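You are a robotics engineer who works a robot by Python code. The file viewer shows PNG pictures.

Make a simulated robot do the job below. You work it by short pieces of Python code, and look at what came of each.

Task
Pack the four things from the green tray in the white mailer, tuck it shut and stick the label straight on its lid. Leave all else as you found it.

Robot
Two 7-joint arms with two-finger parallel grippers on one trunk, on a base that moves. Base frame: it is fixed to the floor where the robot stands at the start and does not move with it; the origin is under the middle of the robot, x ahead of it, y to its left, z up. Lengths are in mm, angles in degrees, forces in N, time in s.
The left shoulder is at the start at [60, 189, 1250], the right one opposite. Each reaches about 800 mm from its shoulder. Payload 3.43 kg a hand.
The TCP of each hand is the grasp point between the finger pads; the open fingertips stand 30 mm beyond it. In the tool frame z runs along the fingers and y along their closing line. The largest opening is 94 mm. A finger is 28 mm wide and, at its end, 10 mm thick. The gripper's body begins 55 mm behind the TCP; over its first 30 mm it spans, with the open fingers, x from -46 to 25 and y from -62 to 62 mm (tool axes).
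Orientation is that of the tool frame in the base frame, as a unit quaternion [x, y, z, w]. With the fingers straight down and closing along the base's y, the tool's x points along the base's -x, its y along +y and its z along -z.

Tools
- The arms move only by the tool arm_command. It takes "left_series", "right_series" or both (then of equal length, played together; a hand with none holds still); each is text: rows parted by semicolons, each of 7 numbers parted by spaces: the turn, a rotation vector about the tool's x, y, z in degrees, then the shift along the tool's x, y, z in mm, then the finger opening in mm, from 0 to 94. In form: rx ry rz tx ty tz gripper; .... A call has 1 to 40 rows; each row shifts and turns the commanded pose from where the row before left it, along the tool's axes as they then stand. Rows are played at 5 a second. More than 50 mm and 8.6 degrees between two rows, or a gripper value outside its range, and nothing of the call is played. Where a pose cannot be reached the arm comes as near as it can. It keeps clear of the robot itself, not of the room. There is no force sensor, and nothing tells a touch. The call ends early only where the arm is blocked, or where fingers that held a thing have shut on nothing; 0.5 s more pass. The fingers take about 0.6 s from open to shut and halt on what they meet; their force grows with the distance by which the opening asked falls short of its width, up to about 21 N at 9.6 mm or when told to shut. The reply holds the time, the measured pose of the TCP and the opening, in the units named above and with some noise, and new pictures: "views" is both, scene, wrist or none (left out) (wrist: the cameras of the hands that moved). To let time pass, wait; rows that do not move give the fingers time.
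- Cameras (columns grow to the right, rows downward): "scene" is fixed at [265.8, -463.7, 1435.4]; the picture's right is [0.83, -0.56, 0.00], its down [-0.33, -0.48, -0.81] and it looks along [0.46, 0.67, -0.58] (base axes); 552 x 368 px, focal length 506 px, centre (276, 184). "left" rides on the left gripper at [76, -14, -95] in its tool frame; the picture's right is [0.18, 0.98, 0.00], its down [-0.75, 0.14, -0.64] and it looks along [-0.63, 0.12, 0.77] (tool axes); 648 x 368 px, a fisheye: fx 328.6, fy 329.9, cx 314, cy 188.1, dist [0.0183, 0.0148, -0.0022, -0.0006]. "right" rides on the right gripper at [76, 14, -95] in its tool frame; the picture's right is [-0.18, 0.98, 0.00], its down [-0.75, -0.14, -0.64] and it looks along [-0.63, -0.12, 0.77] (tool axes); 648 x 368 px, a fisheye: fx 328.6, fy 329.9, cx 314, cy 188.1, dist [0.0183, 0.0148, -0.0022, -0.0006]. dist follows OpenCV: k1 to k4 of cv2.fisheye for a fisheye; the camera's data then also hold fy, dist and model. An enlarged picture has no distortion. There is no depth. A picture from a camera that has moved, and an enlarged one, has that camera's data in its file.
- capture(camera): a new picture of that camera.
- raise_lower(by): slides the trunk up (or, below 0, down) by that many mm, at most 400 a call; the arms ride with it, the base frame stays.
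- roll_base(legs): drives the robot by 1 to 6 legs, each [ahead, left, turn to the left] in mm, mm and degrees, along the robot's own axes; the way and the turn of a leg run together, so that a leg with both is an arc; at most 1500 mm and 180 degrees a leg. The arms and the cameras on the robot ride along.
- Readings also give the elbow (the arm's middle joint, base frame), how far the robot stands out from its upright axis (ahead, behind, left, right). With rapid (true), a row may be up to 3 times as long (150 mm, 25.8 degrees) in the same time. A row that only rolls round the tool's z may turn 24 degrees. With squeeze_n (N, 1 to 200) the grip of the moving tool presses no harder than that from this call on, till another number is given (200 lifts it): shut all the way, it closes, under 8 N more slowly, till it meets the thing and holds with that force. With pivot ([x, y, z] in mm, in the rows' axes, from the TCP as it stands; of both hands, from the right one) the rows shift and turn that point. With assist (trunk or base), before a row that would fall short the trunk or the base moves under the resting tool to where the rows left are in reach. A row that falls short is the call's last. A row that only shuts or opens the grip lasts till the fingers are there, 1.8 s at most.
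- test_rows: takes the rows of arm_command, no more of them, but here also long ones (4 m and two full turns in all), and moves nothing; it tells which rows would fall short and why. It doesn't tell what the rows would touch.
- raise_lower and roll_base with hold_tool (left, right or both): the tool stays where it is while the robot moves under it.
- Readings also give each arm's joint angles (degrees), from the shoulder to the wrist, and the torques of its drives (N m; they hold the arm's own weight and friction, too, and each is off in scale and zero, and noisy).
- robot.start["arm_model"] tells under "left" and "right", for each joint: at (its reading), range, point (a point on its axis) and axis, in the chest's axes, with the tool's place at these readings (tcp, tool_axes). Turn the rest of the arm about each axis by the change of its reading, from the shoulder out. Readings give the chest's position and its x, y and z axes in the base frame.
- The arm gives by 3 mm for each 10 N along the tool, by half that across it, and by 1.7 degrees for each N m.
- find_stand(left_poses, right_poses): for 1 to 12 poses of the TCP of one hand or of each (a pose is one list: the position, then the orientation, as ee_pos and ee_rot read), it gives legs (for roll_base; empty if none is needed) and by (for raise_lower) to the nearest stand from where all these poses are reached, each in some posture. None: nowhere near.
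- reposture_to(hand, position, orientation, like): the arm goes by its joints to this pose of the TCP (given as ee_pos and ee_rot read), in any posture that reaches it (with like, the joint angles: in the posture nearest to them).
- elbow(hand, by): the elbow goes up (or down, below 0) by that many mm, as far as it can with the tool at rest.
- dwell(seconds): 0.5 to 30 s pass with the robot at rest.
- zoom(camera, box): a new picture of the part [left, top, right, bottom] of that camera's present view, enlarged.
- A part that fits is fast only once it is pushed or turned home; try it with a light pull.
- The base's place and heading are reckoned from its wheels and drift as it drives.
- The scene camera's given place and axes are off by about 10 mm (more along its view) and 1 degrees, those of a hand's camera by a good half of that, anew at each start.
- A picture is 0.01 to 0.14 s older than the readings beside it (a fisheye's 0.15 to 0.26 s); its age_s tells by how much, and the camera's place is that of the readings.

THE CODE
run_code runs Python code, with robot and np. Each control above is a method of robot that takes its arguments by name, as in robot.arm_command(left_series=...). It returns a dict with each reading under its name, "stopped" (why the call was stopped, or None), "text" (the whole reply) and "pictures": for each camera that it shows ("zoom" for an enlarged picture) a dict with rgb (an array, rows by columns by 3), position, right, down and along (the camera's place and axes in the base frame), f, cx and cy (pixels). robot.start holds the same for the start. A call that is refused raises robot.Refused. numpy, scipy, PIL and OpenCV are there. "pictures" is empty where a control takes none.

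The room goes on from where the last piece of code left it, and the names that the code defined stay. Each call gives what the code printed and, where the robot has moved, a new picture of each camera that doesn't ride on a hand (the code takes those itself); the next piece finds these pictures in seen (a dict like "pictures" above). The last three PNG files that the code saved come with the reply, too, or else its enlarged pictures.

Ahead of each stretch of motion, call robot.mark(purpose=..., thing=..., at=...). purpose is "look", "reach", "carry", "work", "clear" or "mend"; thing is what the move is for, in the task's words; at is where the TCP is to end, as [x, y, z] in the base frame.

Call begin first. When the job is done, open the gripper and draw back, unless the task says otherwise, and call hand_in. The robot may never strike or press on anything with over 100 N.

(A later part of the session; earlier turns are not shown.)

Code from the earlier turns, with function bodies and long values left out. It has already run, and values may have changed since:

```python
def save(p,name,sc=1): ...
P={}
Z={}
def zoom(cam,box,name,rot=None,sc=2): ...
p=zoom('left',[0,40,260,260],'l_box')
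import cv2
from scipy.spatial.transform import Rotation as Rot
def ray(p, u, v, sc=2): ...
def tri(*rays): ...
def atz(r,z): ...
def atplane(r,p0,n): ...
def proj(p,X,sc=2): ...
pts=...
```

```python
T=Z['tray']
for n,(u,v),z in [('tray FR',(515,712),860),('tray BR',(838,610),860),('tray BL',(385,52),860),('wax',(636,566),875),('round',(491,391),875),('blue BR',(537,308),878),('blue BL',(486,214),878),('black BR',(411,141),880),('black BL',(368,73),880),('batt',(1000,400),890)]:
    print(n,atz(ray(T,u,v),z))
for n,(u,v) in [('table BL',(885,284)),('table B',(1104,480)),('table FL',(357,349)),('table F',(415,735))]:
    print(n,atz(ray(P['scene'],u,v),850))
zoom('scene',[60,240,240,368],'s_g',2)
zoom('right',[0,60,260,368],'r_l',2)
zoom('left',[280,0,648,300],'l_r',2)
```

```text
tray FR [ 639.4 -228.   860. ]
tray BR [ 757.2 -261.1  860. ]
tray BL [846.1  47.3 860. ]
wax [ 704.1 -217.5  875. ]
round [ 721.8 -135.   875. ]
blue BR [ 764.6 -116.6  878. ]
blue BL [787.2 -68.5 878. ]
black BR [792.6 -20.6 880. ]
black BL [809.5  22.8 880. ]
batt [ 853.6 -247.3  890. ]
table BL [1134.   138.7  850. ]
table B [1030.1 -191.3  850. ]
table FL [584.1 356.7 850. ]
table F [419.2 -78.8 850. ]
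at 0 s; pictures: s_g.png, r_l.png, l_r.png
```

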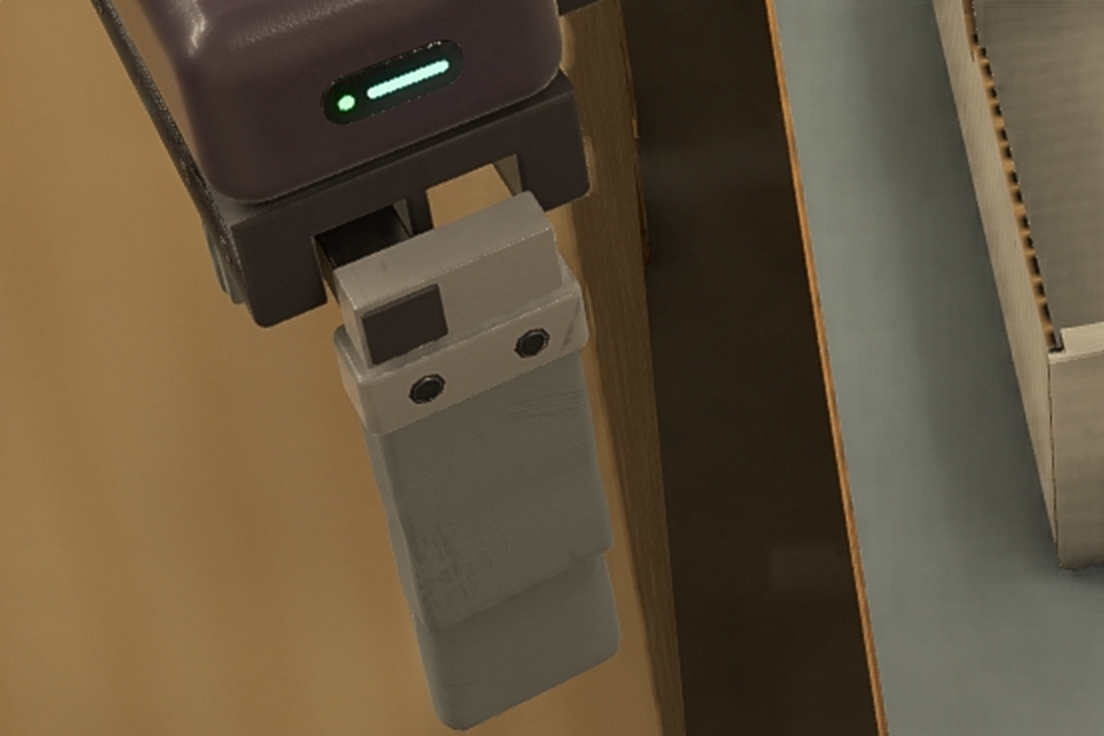

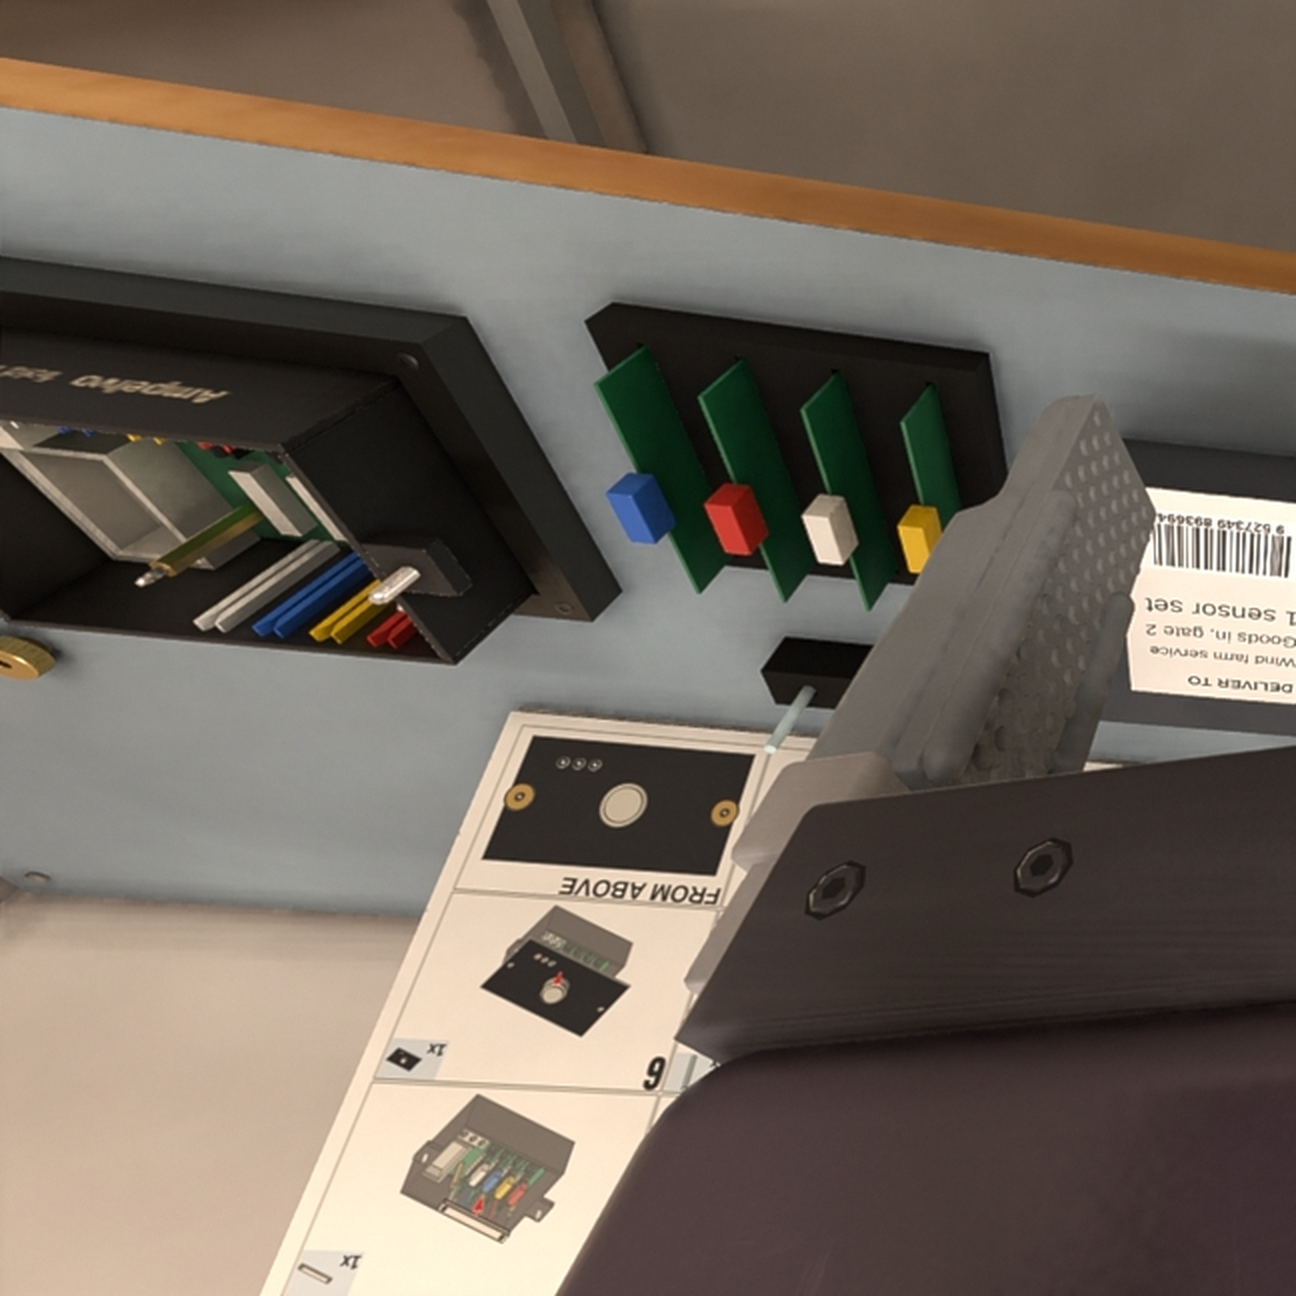

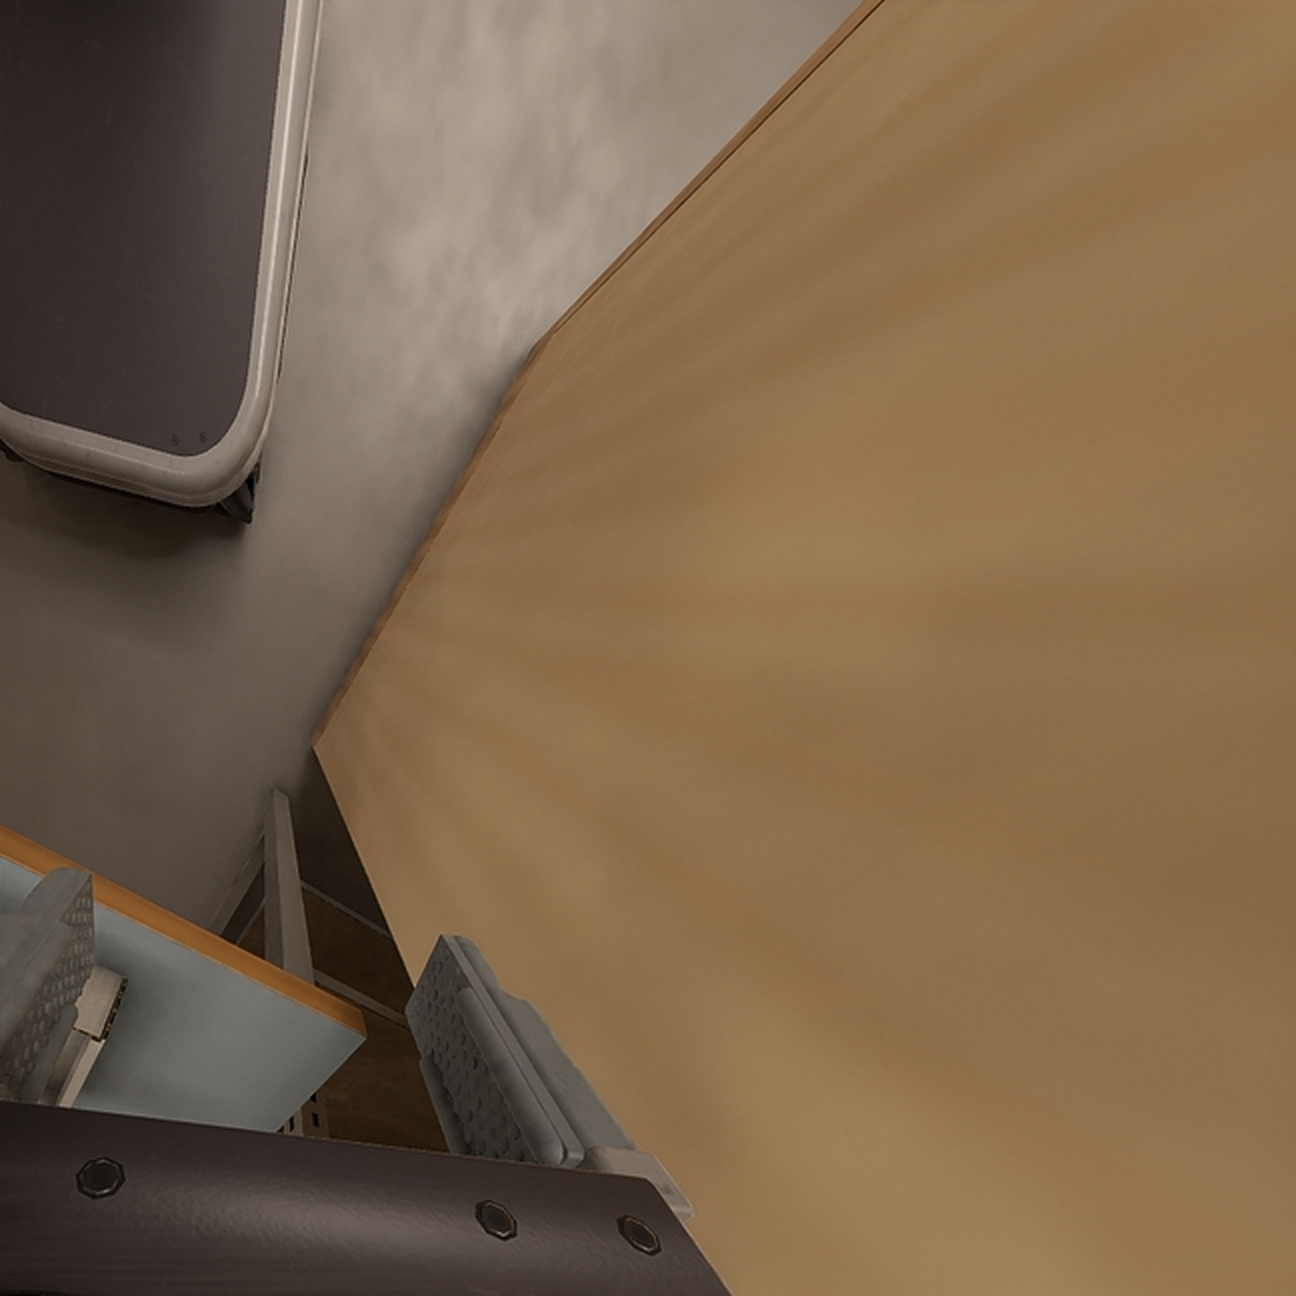

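```python
for n,(u,v) in [('panel far',(313,745)),('panel near',(535,345)),('table foot',(272,795))]:
    print(n,atz(ray(Z['l_r'],u,v),0))
print(tri(ray(Z['l_r'],313,745),ray(Z['r_box'],387,45)))
print('base corner',atz(ray(Z['l_r'],235,490),200),atz(ray(Z['l_r'],235,490),300))
print('card BR',atz(ray(Z['r_l'],510,712),850))
print('card BL',atz(ray(Z['l_box'],108,822),850), atz(ray(Z['r_lab'],350,1165),850))
print('right foot',atz(ray(P['right'],175,10),0))
for n,(u,v) in [('rack',(990,352)),('rack2',(615,303))]: print(n,atz(ray(Z['r_l'],u,v),850))
print('card left edge', [ (atz(ray(Z['tray'],820,736),z),atz(ray(Z['tray'],1104,460),z)) for z in (900,950,1000,1050)])
tips=np.array([[331.8+sx*14,-111.6-57,1053.3] for sx in (-1,1)])
print(proj(Z['s_g'],tips))
```

```text
panel far [493.4 376.9   0. ]
panel near [-53.2 564.9   0. ]
table foot [604.8 311.3   0. ]
(array([512.9, 382.8, -69.8]), array([10.4, 10.4]))
base corner [194.7 171.  200. ] [208.8 177.  300. ]
card BR [ 577.8 -706.5  850. ]
card BL [ 705.8 -296.   850. ] [ 696.6 -362.7  850. ]
right foot [ 163.7 -968.5    0. ]
rack [ 404.5 -304.5  850. ]
rack2 [ 355.6 -443.5  850. ]
card left edge [(array([ 681. , -300.4,  900. ]), array([ 847.4, -286.9,  900. ])), (array([ 642.2, -315.6,  950. ]), array([ 793.1, -303.4,  950. ])), (array([ 603.5, -330.9, 1000. ]), array([ 738.8, -319.9, 1000. ])), (array([ 564.7, -346.1, 1050. ]), array([ 684.4, -336.4, 1050. ]))]
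[[467.  681. ]
 [637.  594.5]]
at 0 s; pictures: none, as the robot has not moved
```

```python
p=zoom('right',[100,0,560,60],'r_top',2);print({k:v for k,v in p.items() if k!='rgb'})
p=zoom('left',[50,0,500,60],'l_top',2);print({k:v for k,v in p.items() if k!='rgb'})
p=zoom('left',[0,190,110,368],'l_lid',2);print({k:v for k,v in p.items() if k!='rgb'})
```

```text
{'position': array([ 255.2,  -97.9, 1178.6]), 'right': array([ 0.2,  1. , -0. ]), 'down': array([ 0.8, -0.1,  0.6]), 'along': array([ 0.6, -0.1, -0.8]), 'f': 341.8, 'cx': 291.8, 'cy': 529.1, 'age_s': 0.195}
{'position': array([ 333.6,  229.3, 1181. ]), 'right': array([-0.2,  1. ,  0. ]), 'down': array([0.8, 0.1, 0.6]), 'along': array([ 0.6,  0.1, -0.8]), 'f': 345.8, 'cx': 401.9, 'cy': 537.3, 'age_s': 0.22}
{'position': array([ 333.6,  229.3, 1181. ]), 'right': array([-0.2,  1. ,  0. ]), 'down': array([0.8, 0.1, 0.6]), 'along': array([ 0.6,  0.1, -0.8]), 'f': 733.7, 'cx': 1155.0, 'cy': -5.1, 'age_s': 0.22}
at 0 s; pictures: r_top.png, l_top.png, l_lid.png
```

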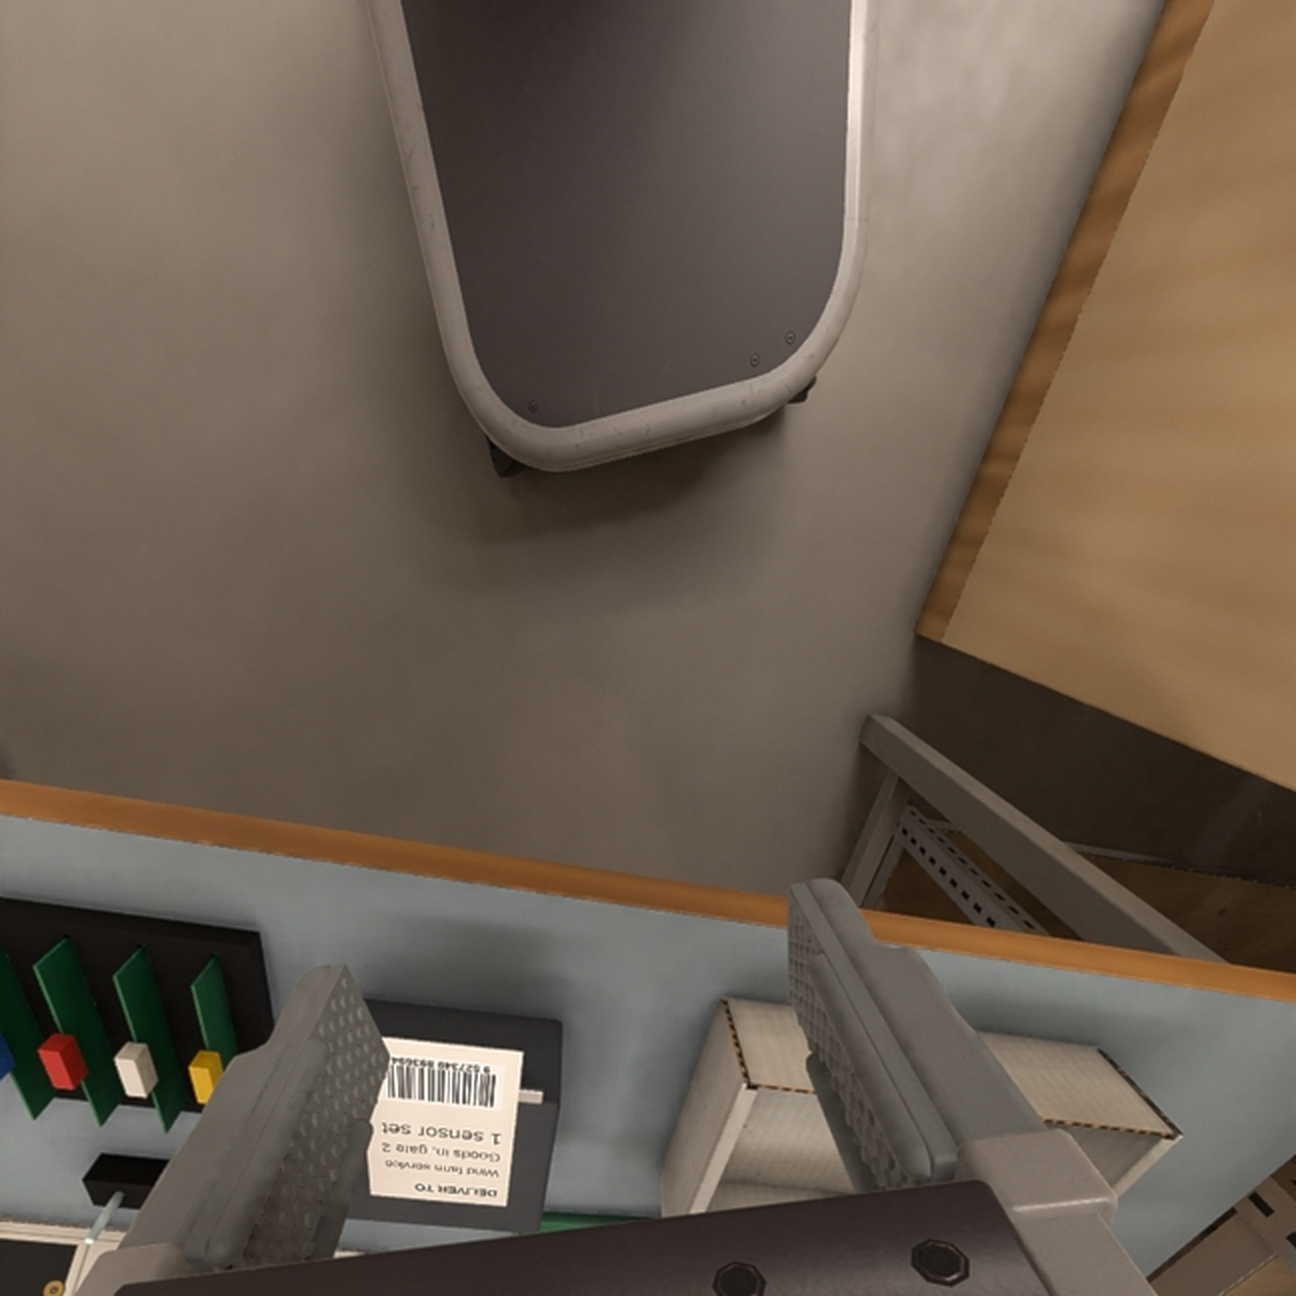

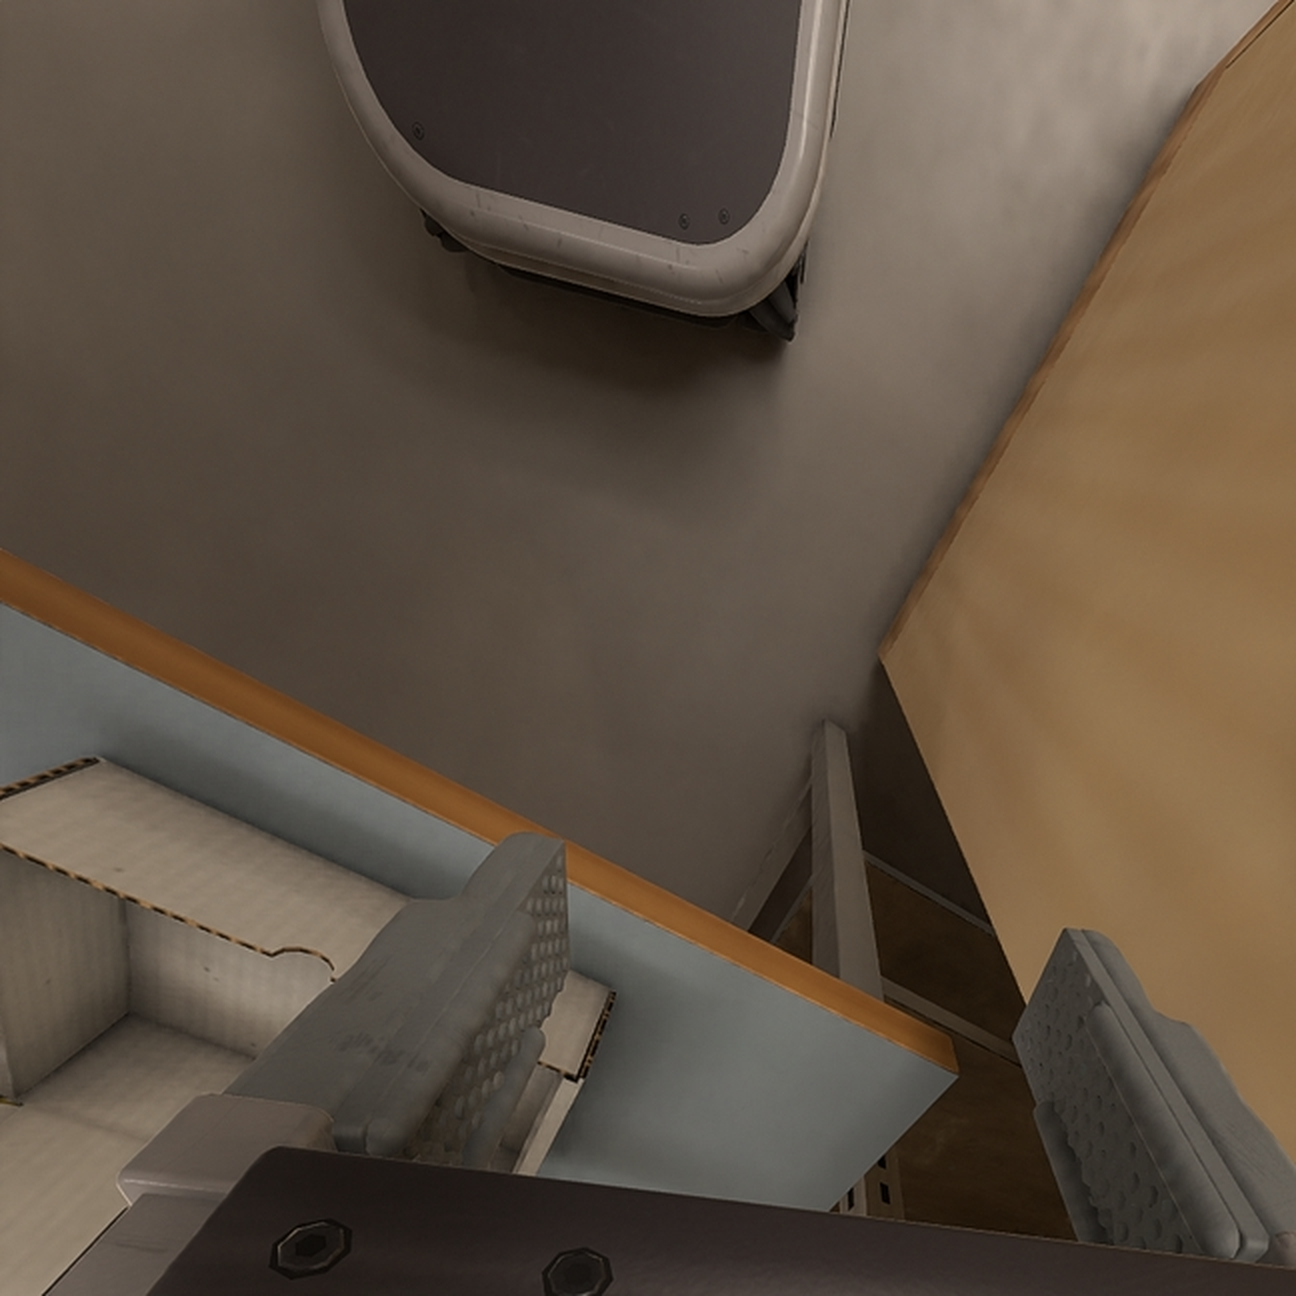

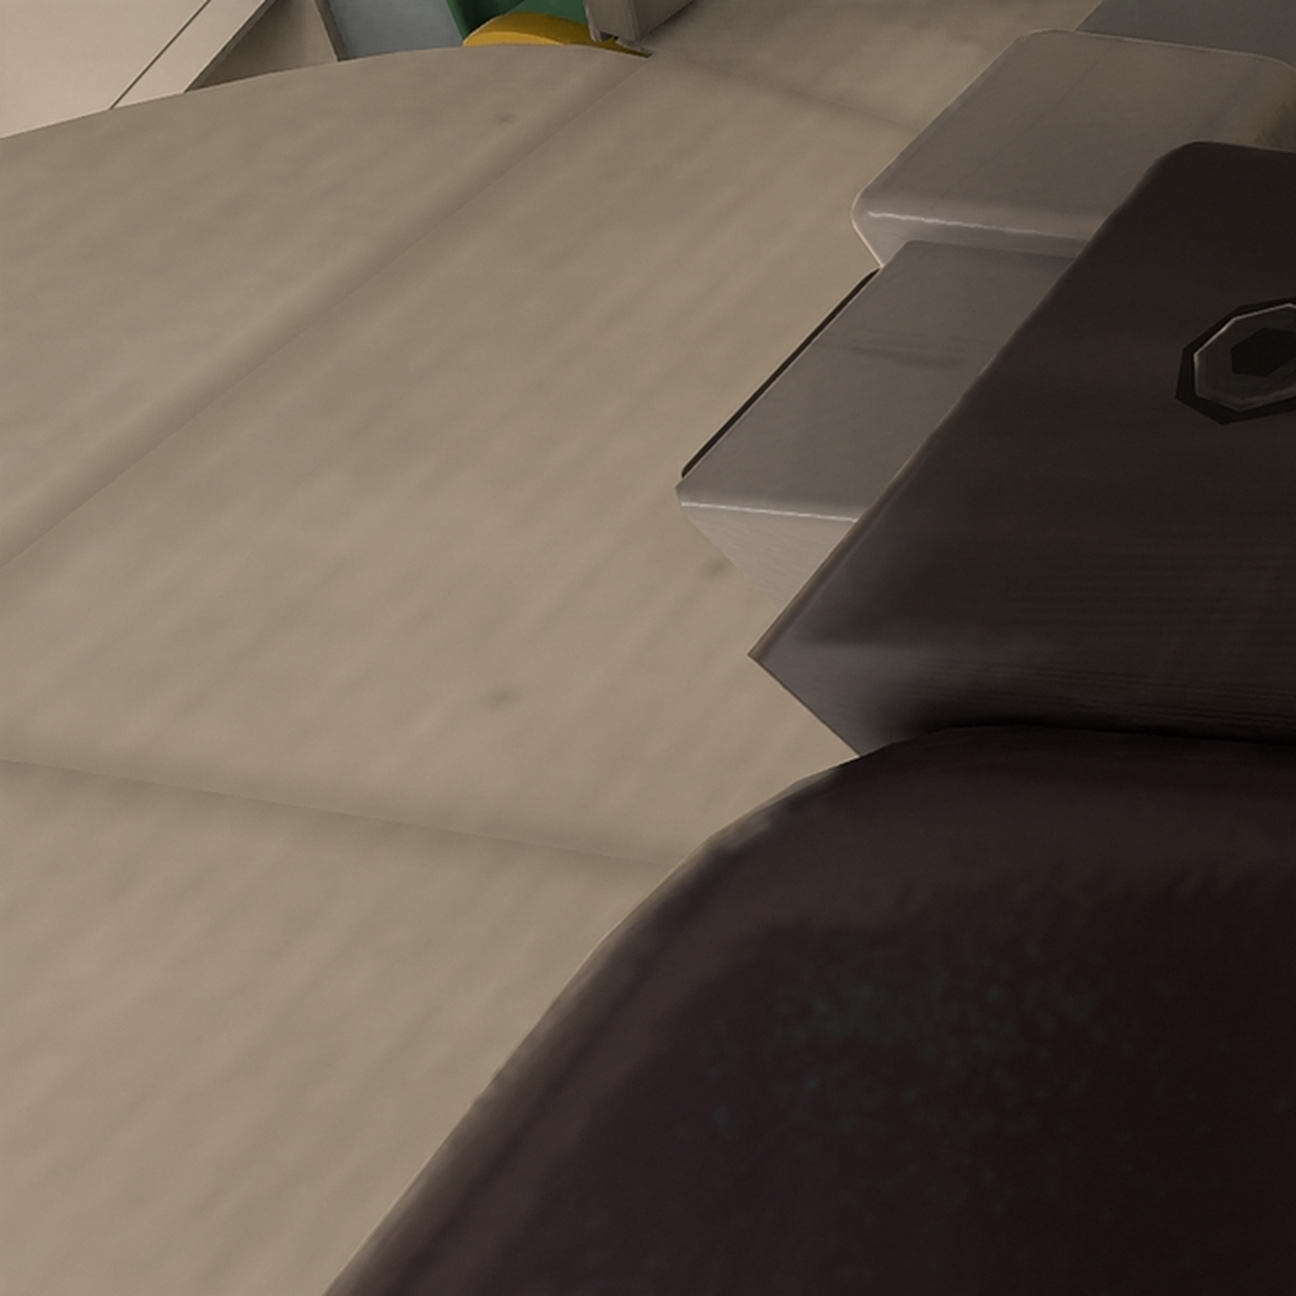

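```python
print(atz(ray(Z['r_top'],600,0),850),atz(ray(Z['r_top'],600,0),300))
p=zoom('right',[0,0,648,20],'r_top2',2);print({k:v for k,v in p.items() if k!='rgb'})
print(atz(ray(p,600,0),850),atz(ray(p,600,0),300))
p=zoom('left',[0,0,648,368],'l_all',2);print({k:v for k,v in p.items() if k!='rgb'})
p=zoom('left',[0,0,120,120],'l_tl',2);print({k:v for k,v in p.items() if k!='rgb'})
```

```text
[155.7 -74.9 850. ] [-10.8 -36.3 300. ]
{'position': array([ 255.2,  -97.9, 1178.6]), 'right': array([ 0.2,  1. , -0. ]), 'down': array([ 0.8, -0.1,  0.6]), 'along': array([ 0.6, -0.1, -0.8]), 'f': 173.9, 'cx': 275.0, 'cy': 372.6, 'age_s': 0.195}
[108. -48. 850.] [-138.4   35.5  300. ]
{'position': array([ 333.6,  229.3, 1181. ]), 'right': array([-0.2,  1. ,  0. ]), 'down': array([0.8, 0.1, 0.6]), 'along': array([ 0.6,  0.1, -0.8]), 'f': 173.9, 'cx': 275.0, 'cy': 372.6, 'age_s': 0.22}
{'position': array([ 333.6,  229.3, 1181. ]), 'right': array([-0.2,  1. ,  0. ]), 'down': array([0.8, 0.1, 0.6]), 'along': array([ 0.6,  0.1, -0.8]), 'f': 712.7, 'cx': 1128.0, 'cy': 744.3, 'age_s': 0.22}
at 0 s; pictures: r_top2.png, l_all.png, l_tl.png
```

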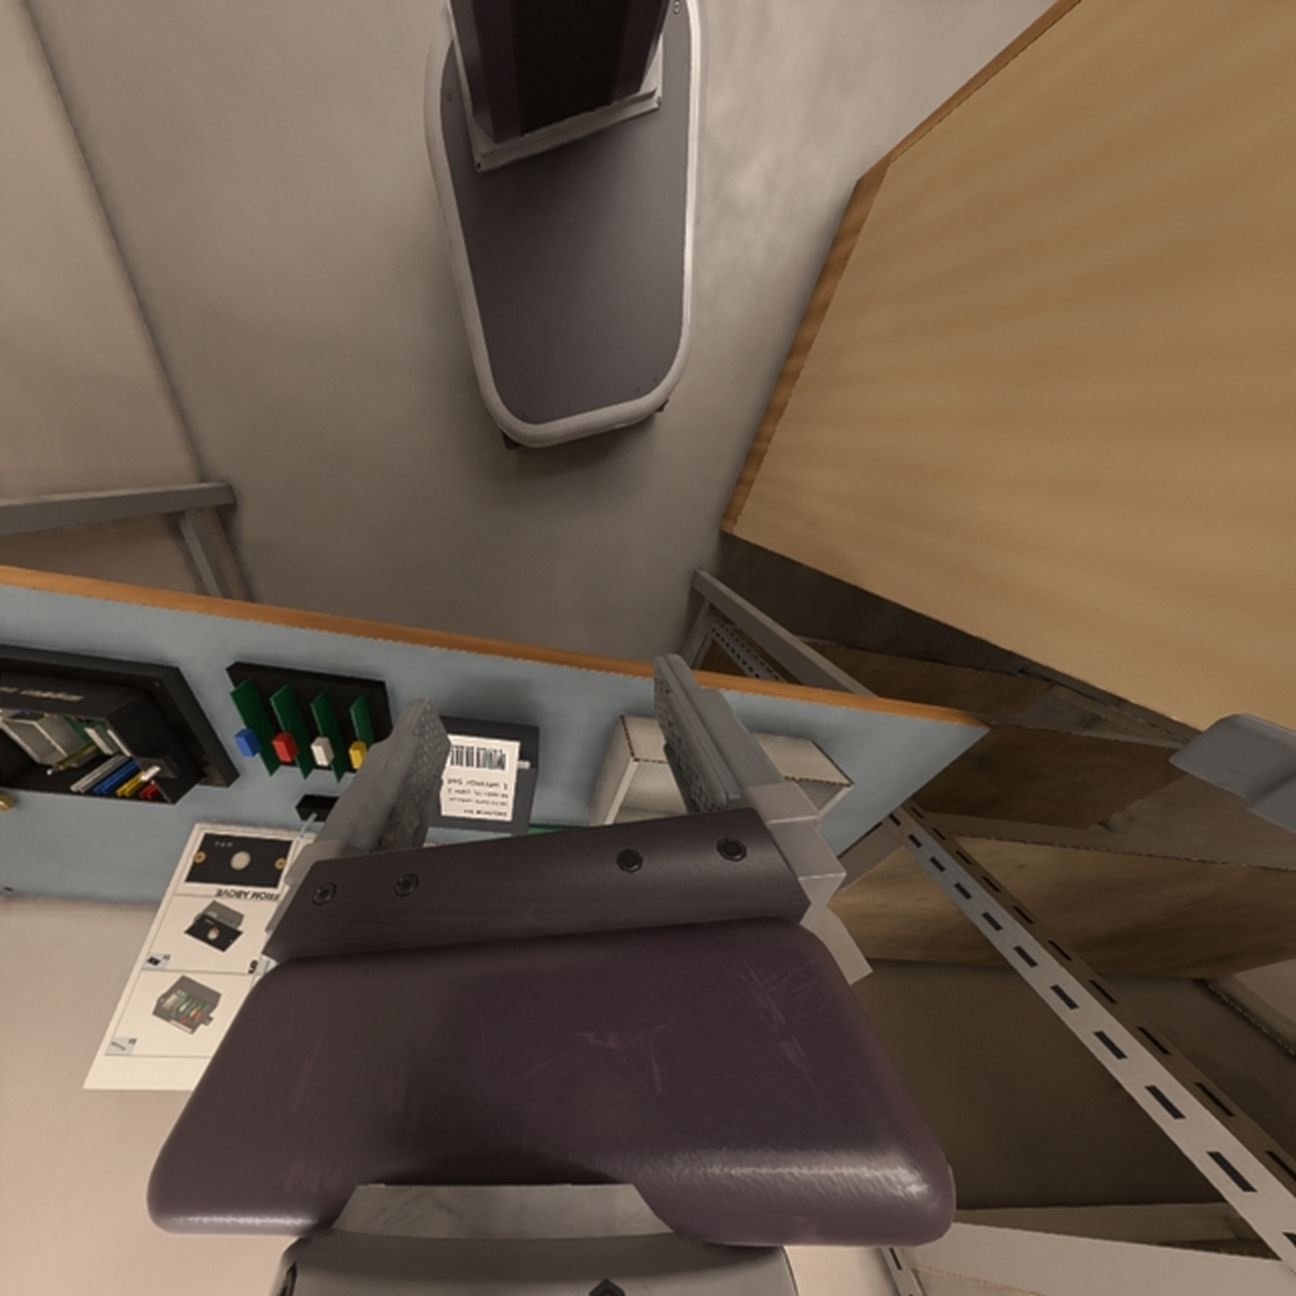

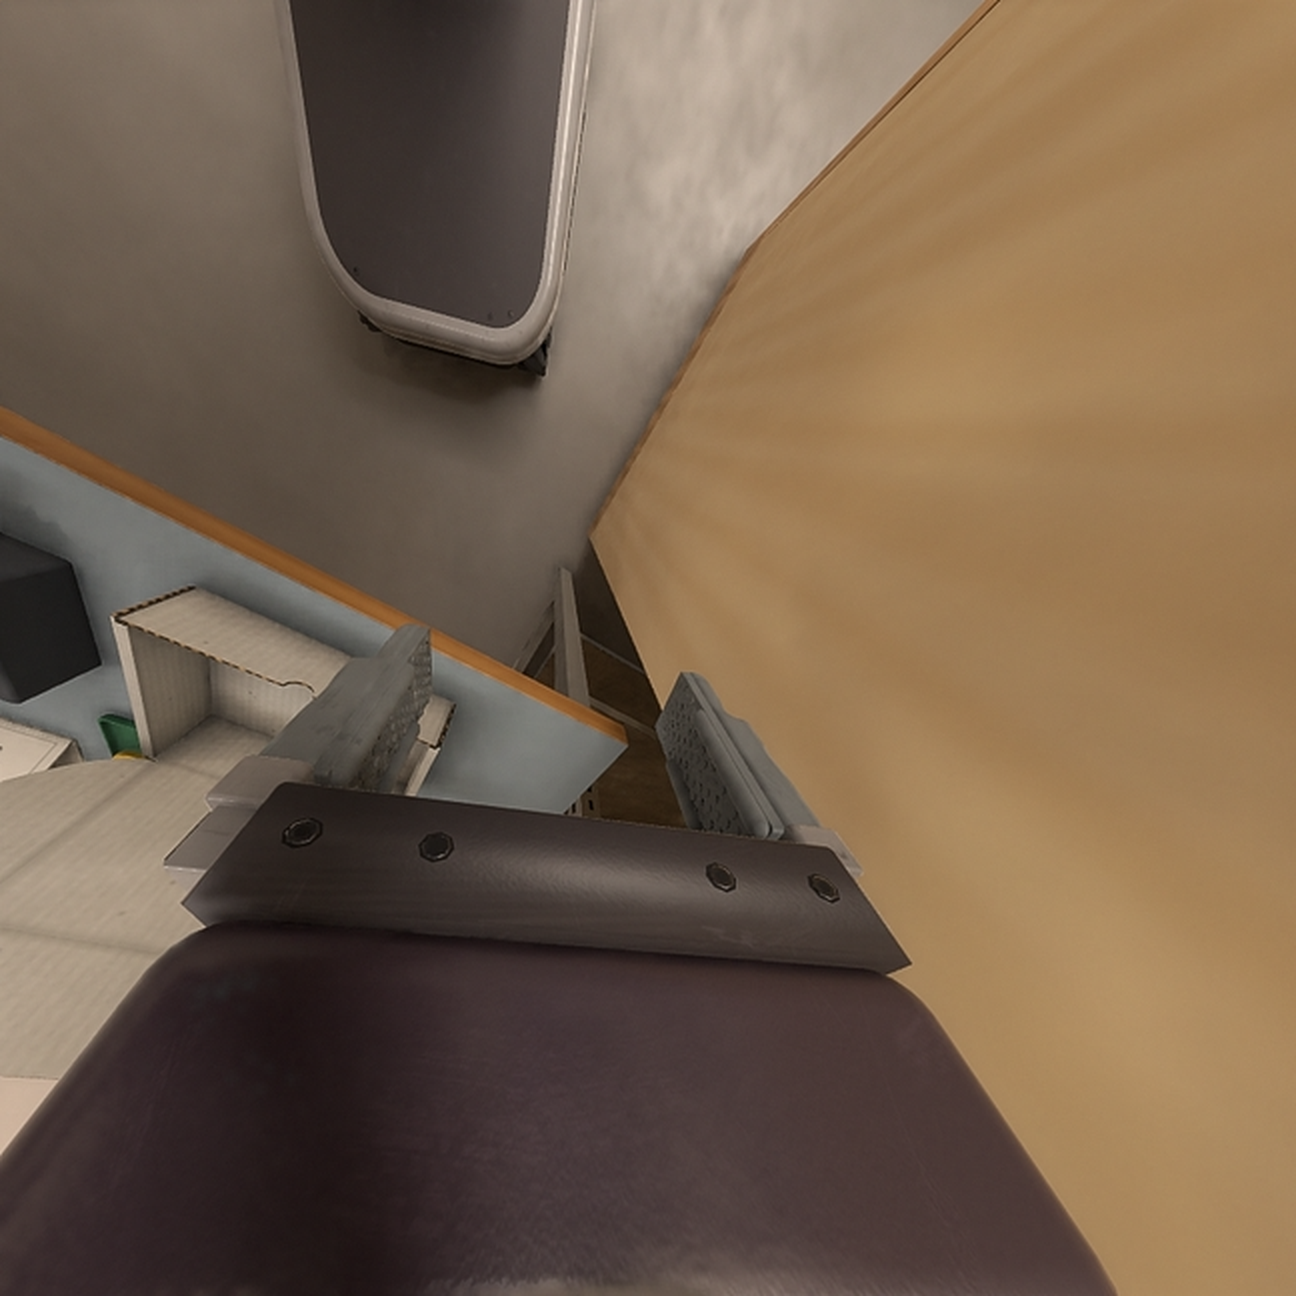

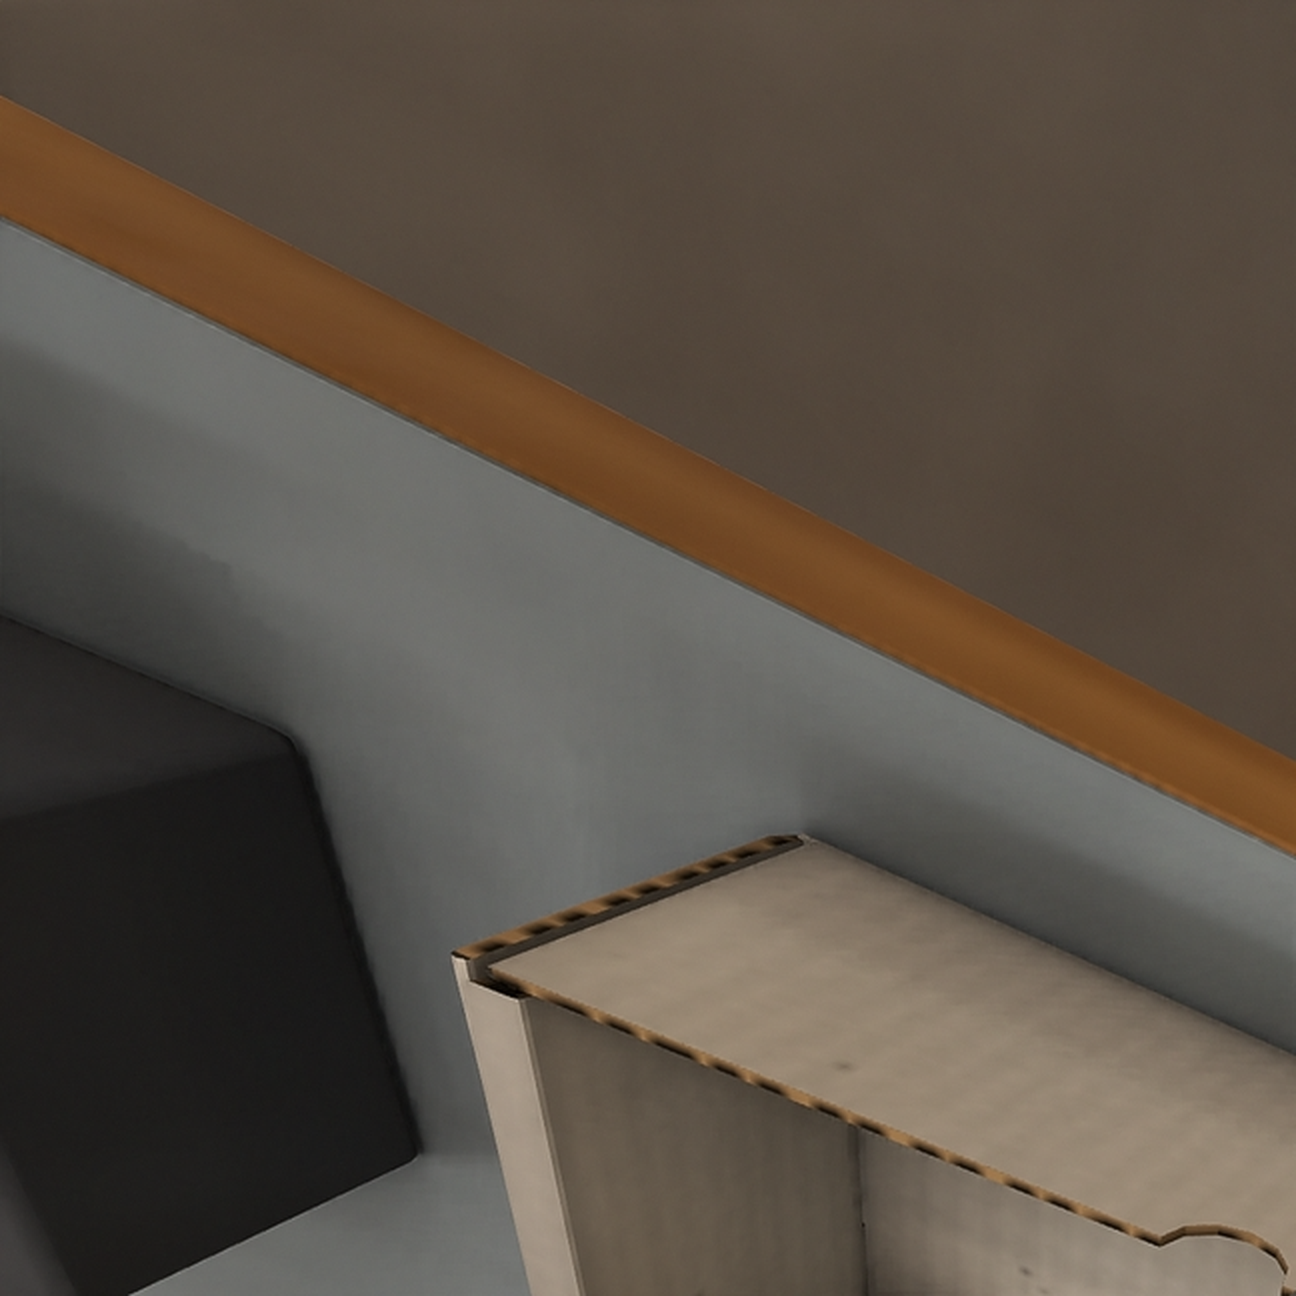

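```python
zoom('right',[100,80,560,360],'r_f',2)
zoom('left',[40,60,580,360],'l_f',2)
for n,h in (('r_f','right'),('l_f','left')):
    p0=np.array(robot.start[h+'_ee_pos']);R0=Rot.from_quat(robot.start[h+'_ee_rot']).as_matrix()
    tips=np.array([[sx*14,sy*47,30] for sy in (-1,1) for sx in (1,-1)])
    print(n,proj(Z[n],p0+tips@R0.T))
```

```text
r_f [[348.9 425.3]
 [397.5 530.4]
 [819.8 343.6]
 [816.3 466.3]]
l_f [[487.2 427.9]
 [488.9 524.1]
 [855.7 491.2]
 [816.9 573.8]]
at 0 s; pictures: r_f.png, l_f.png
```

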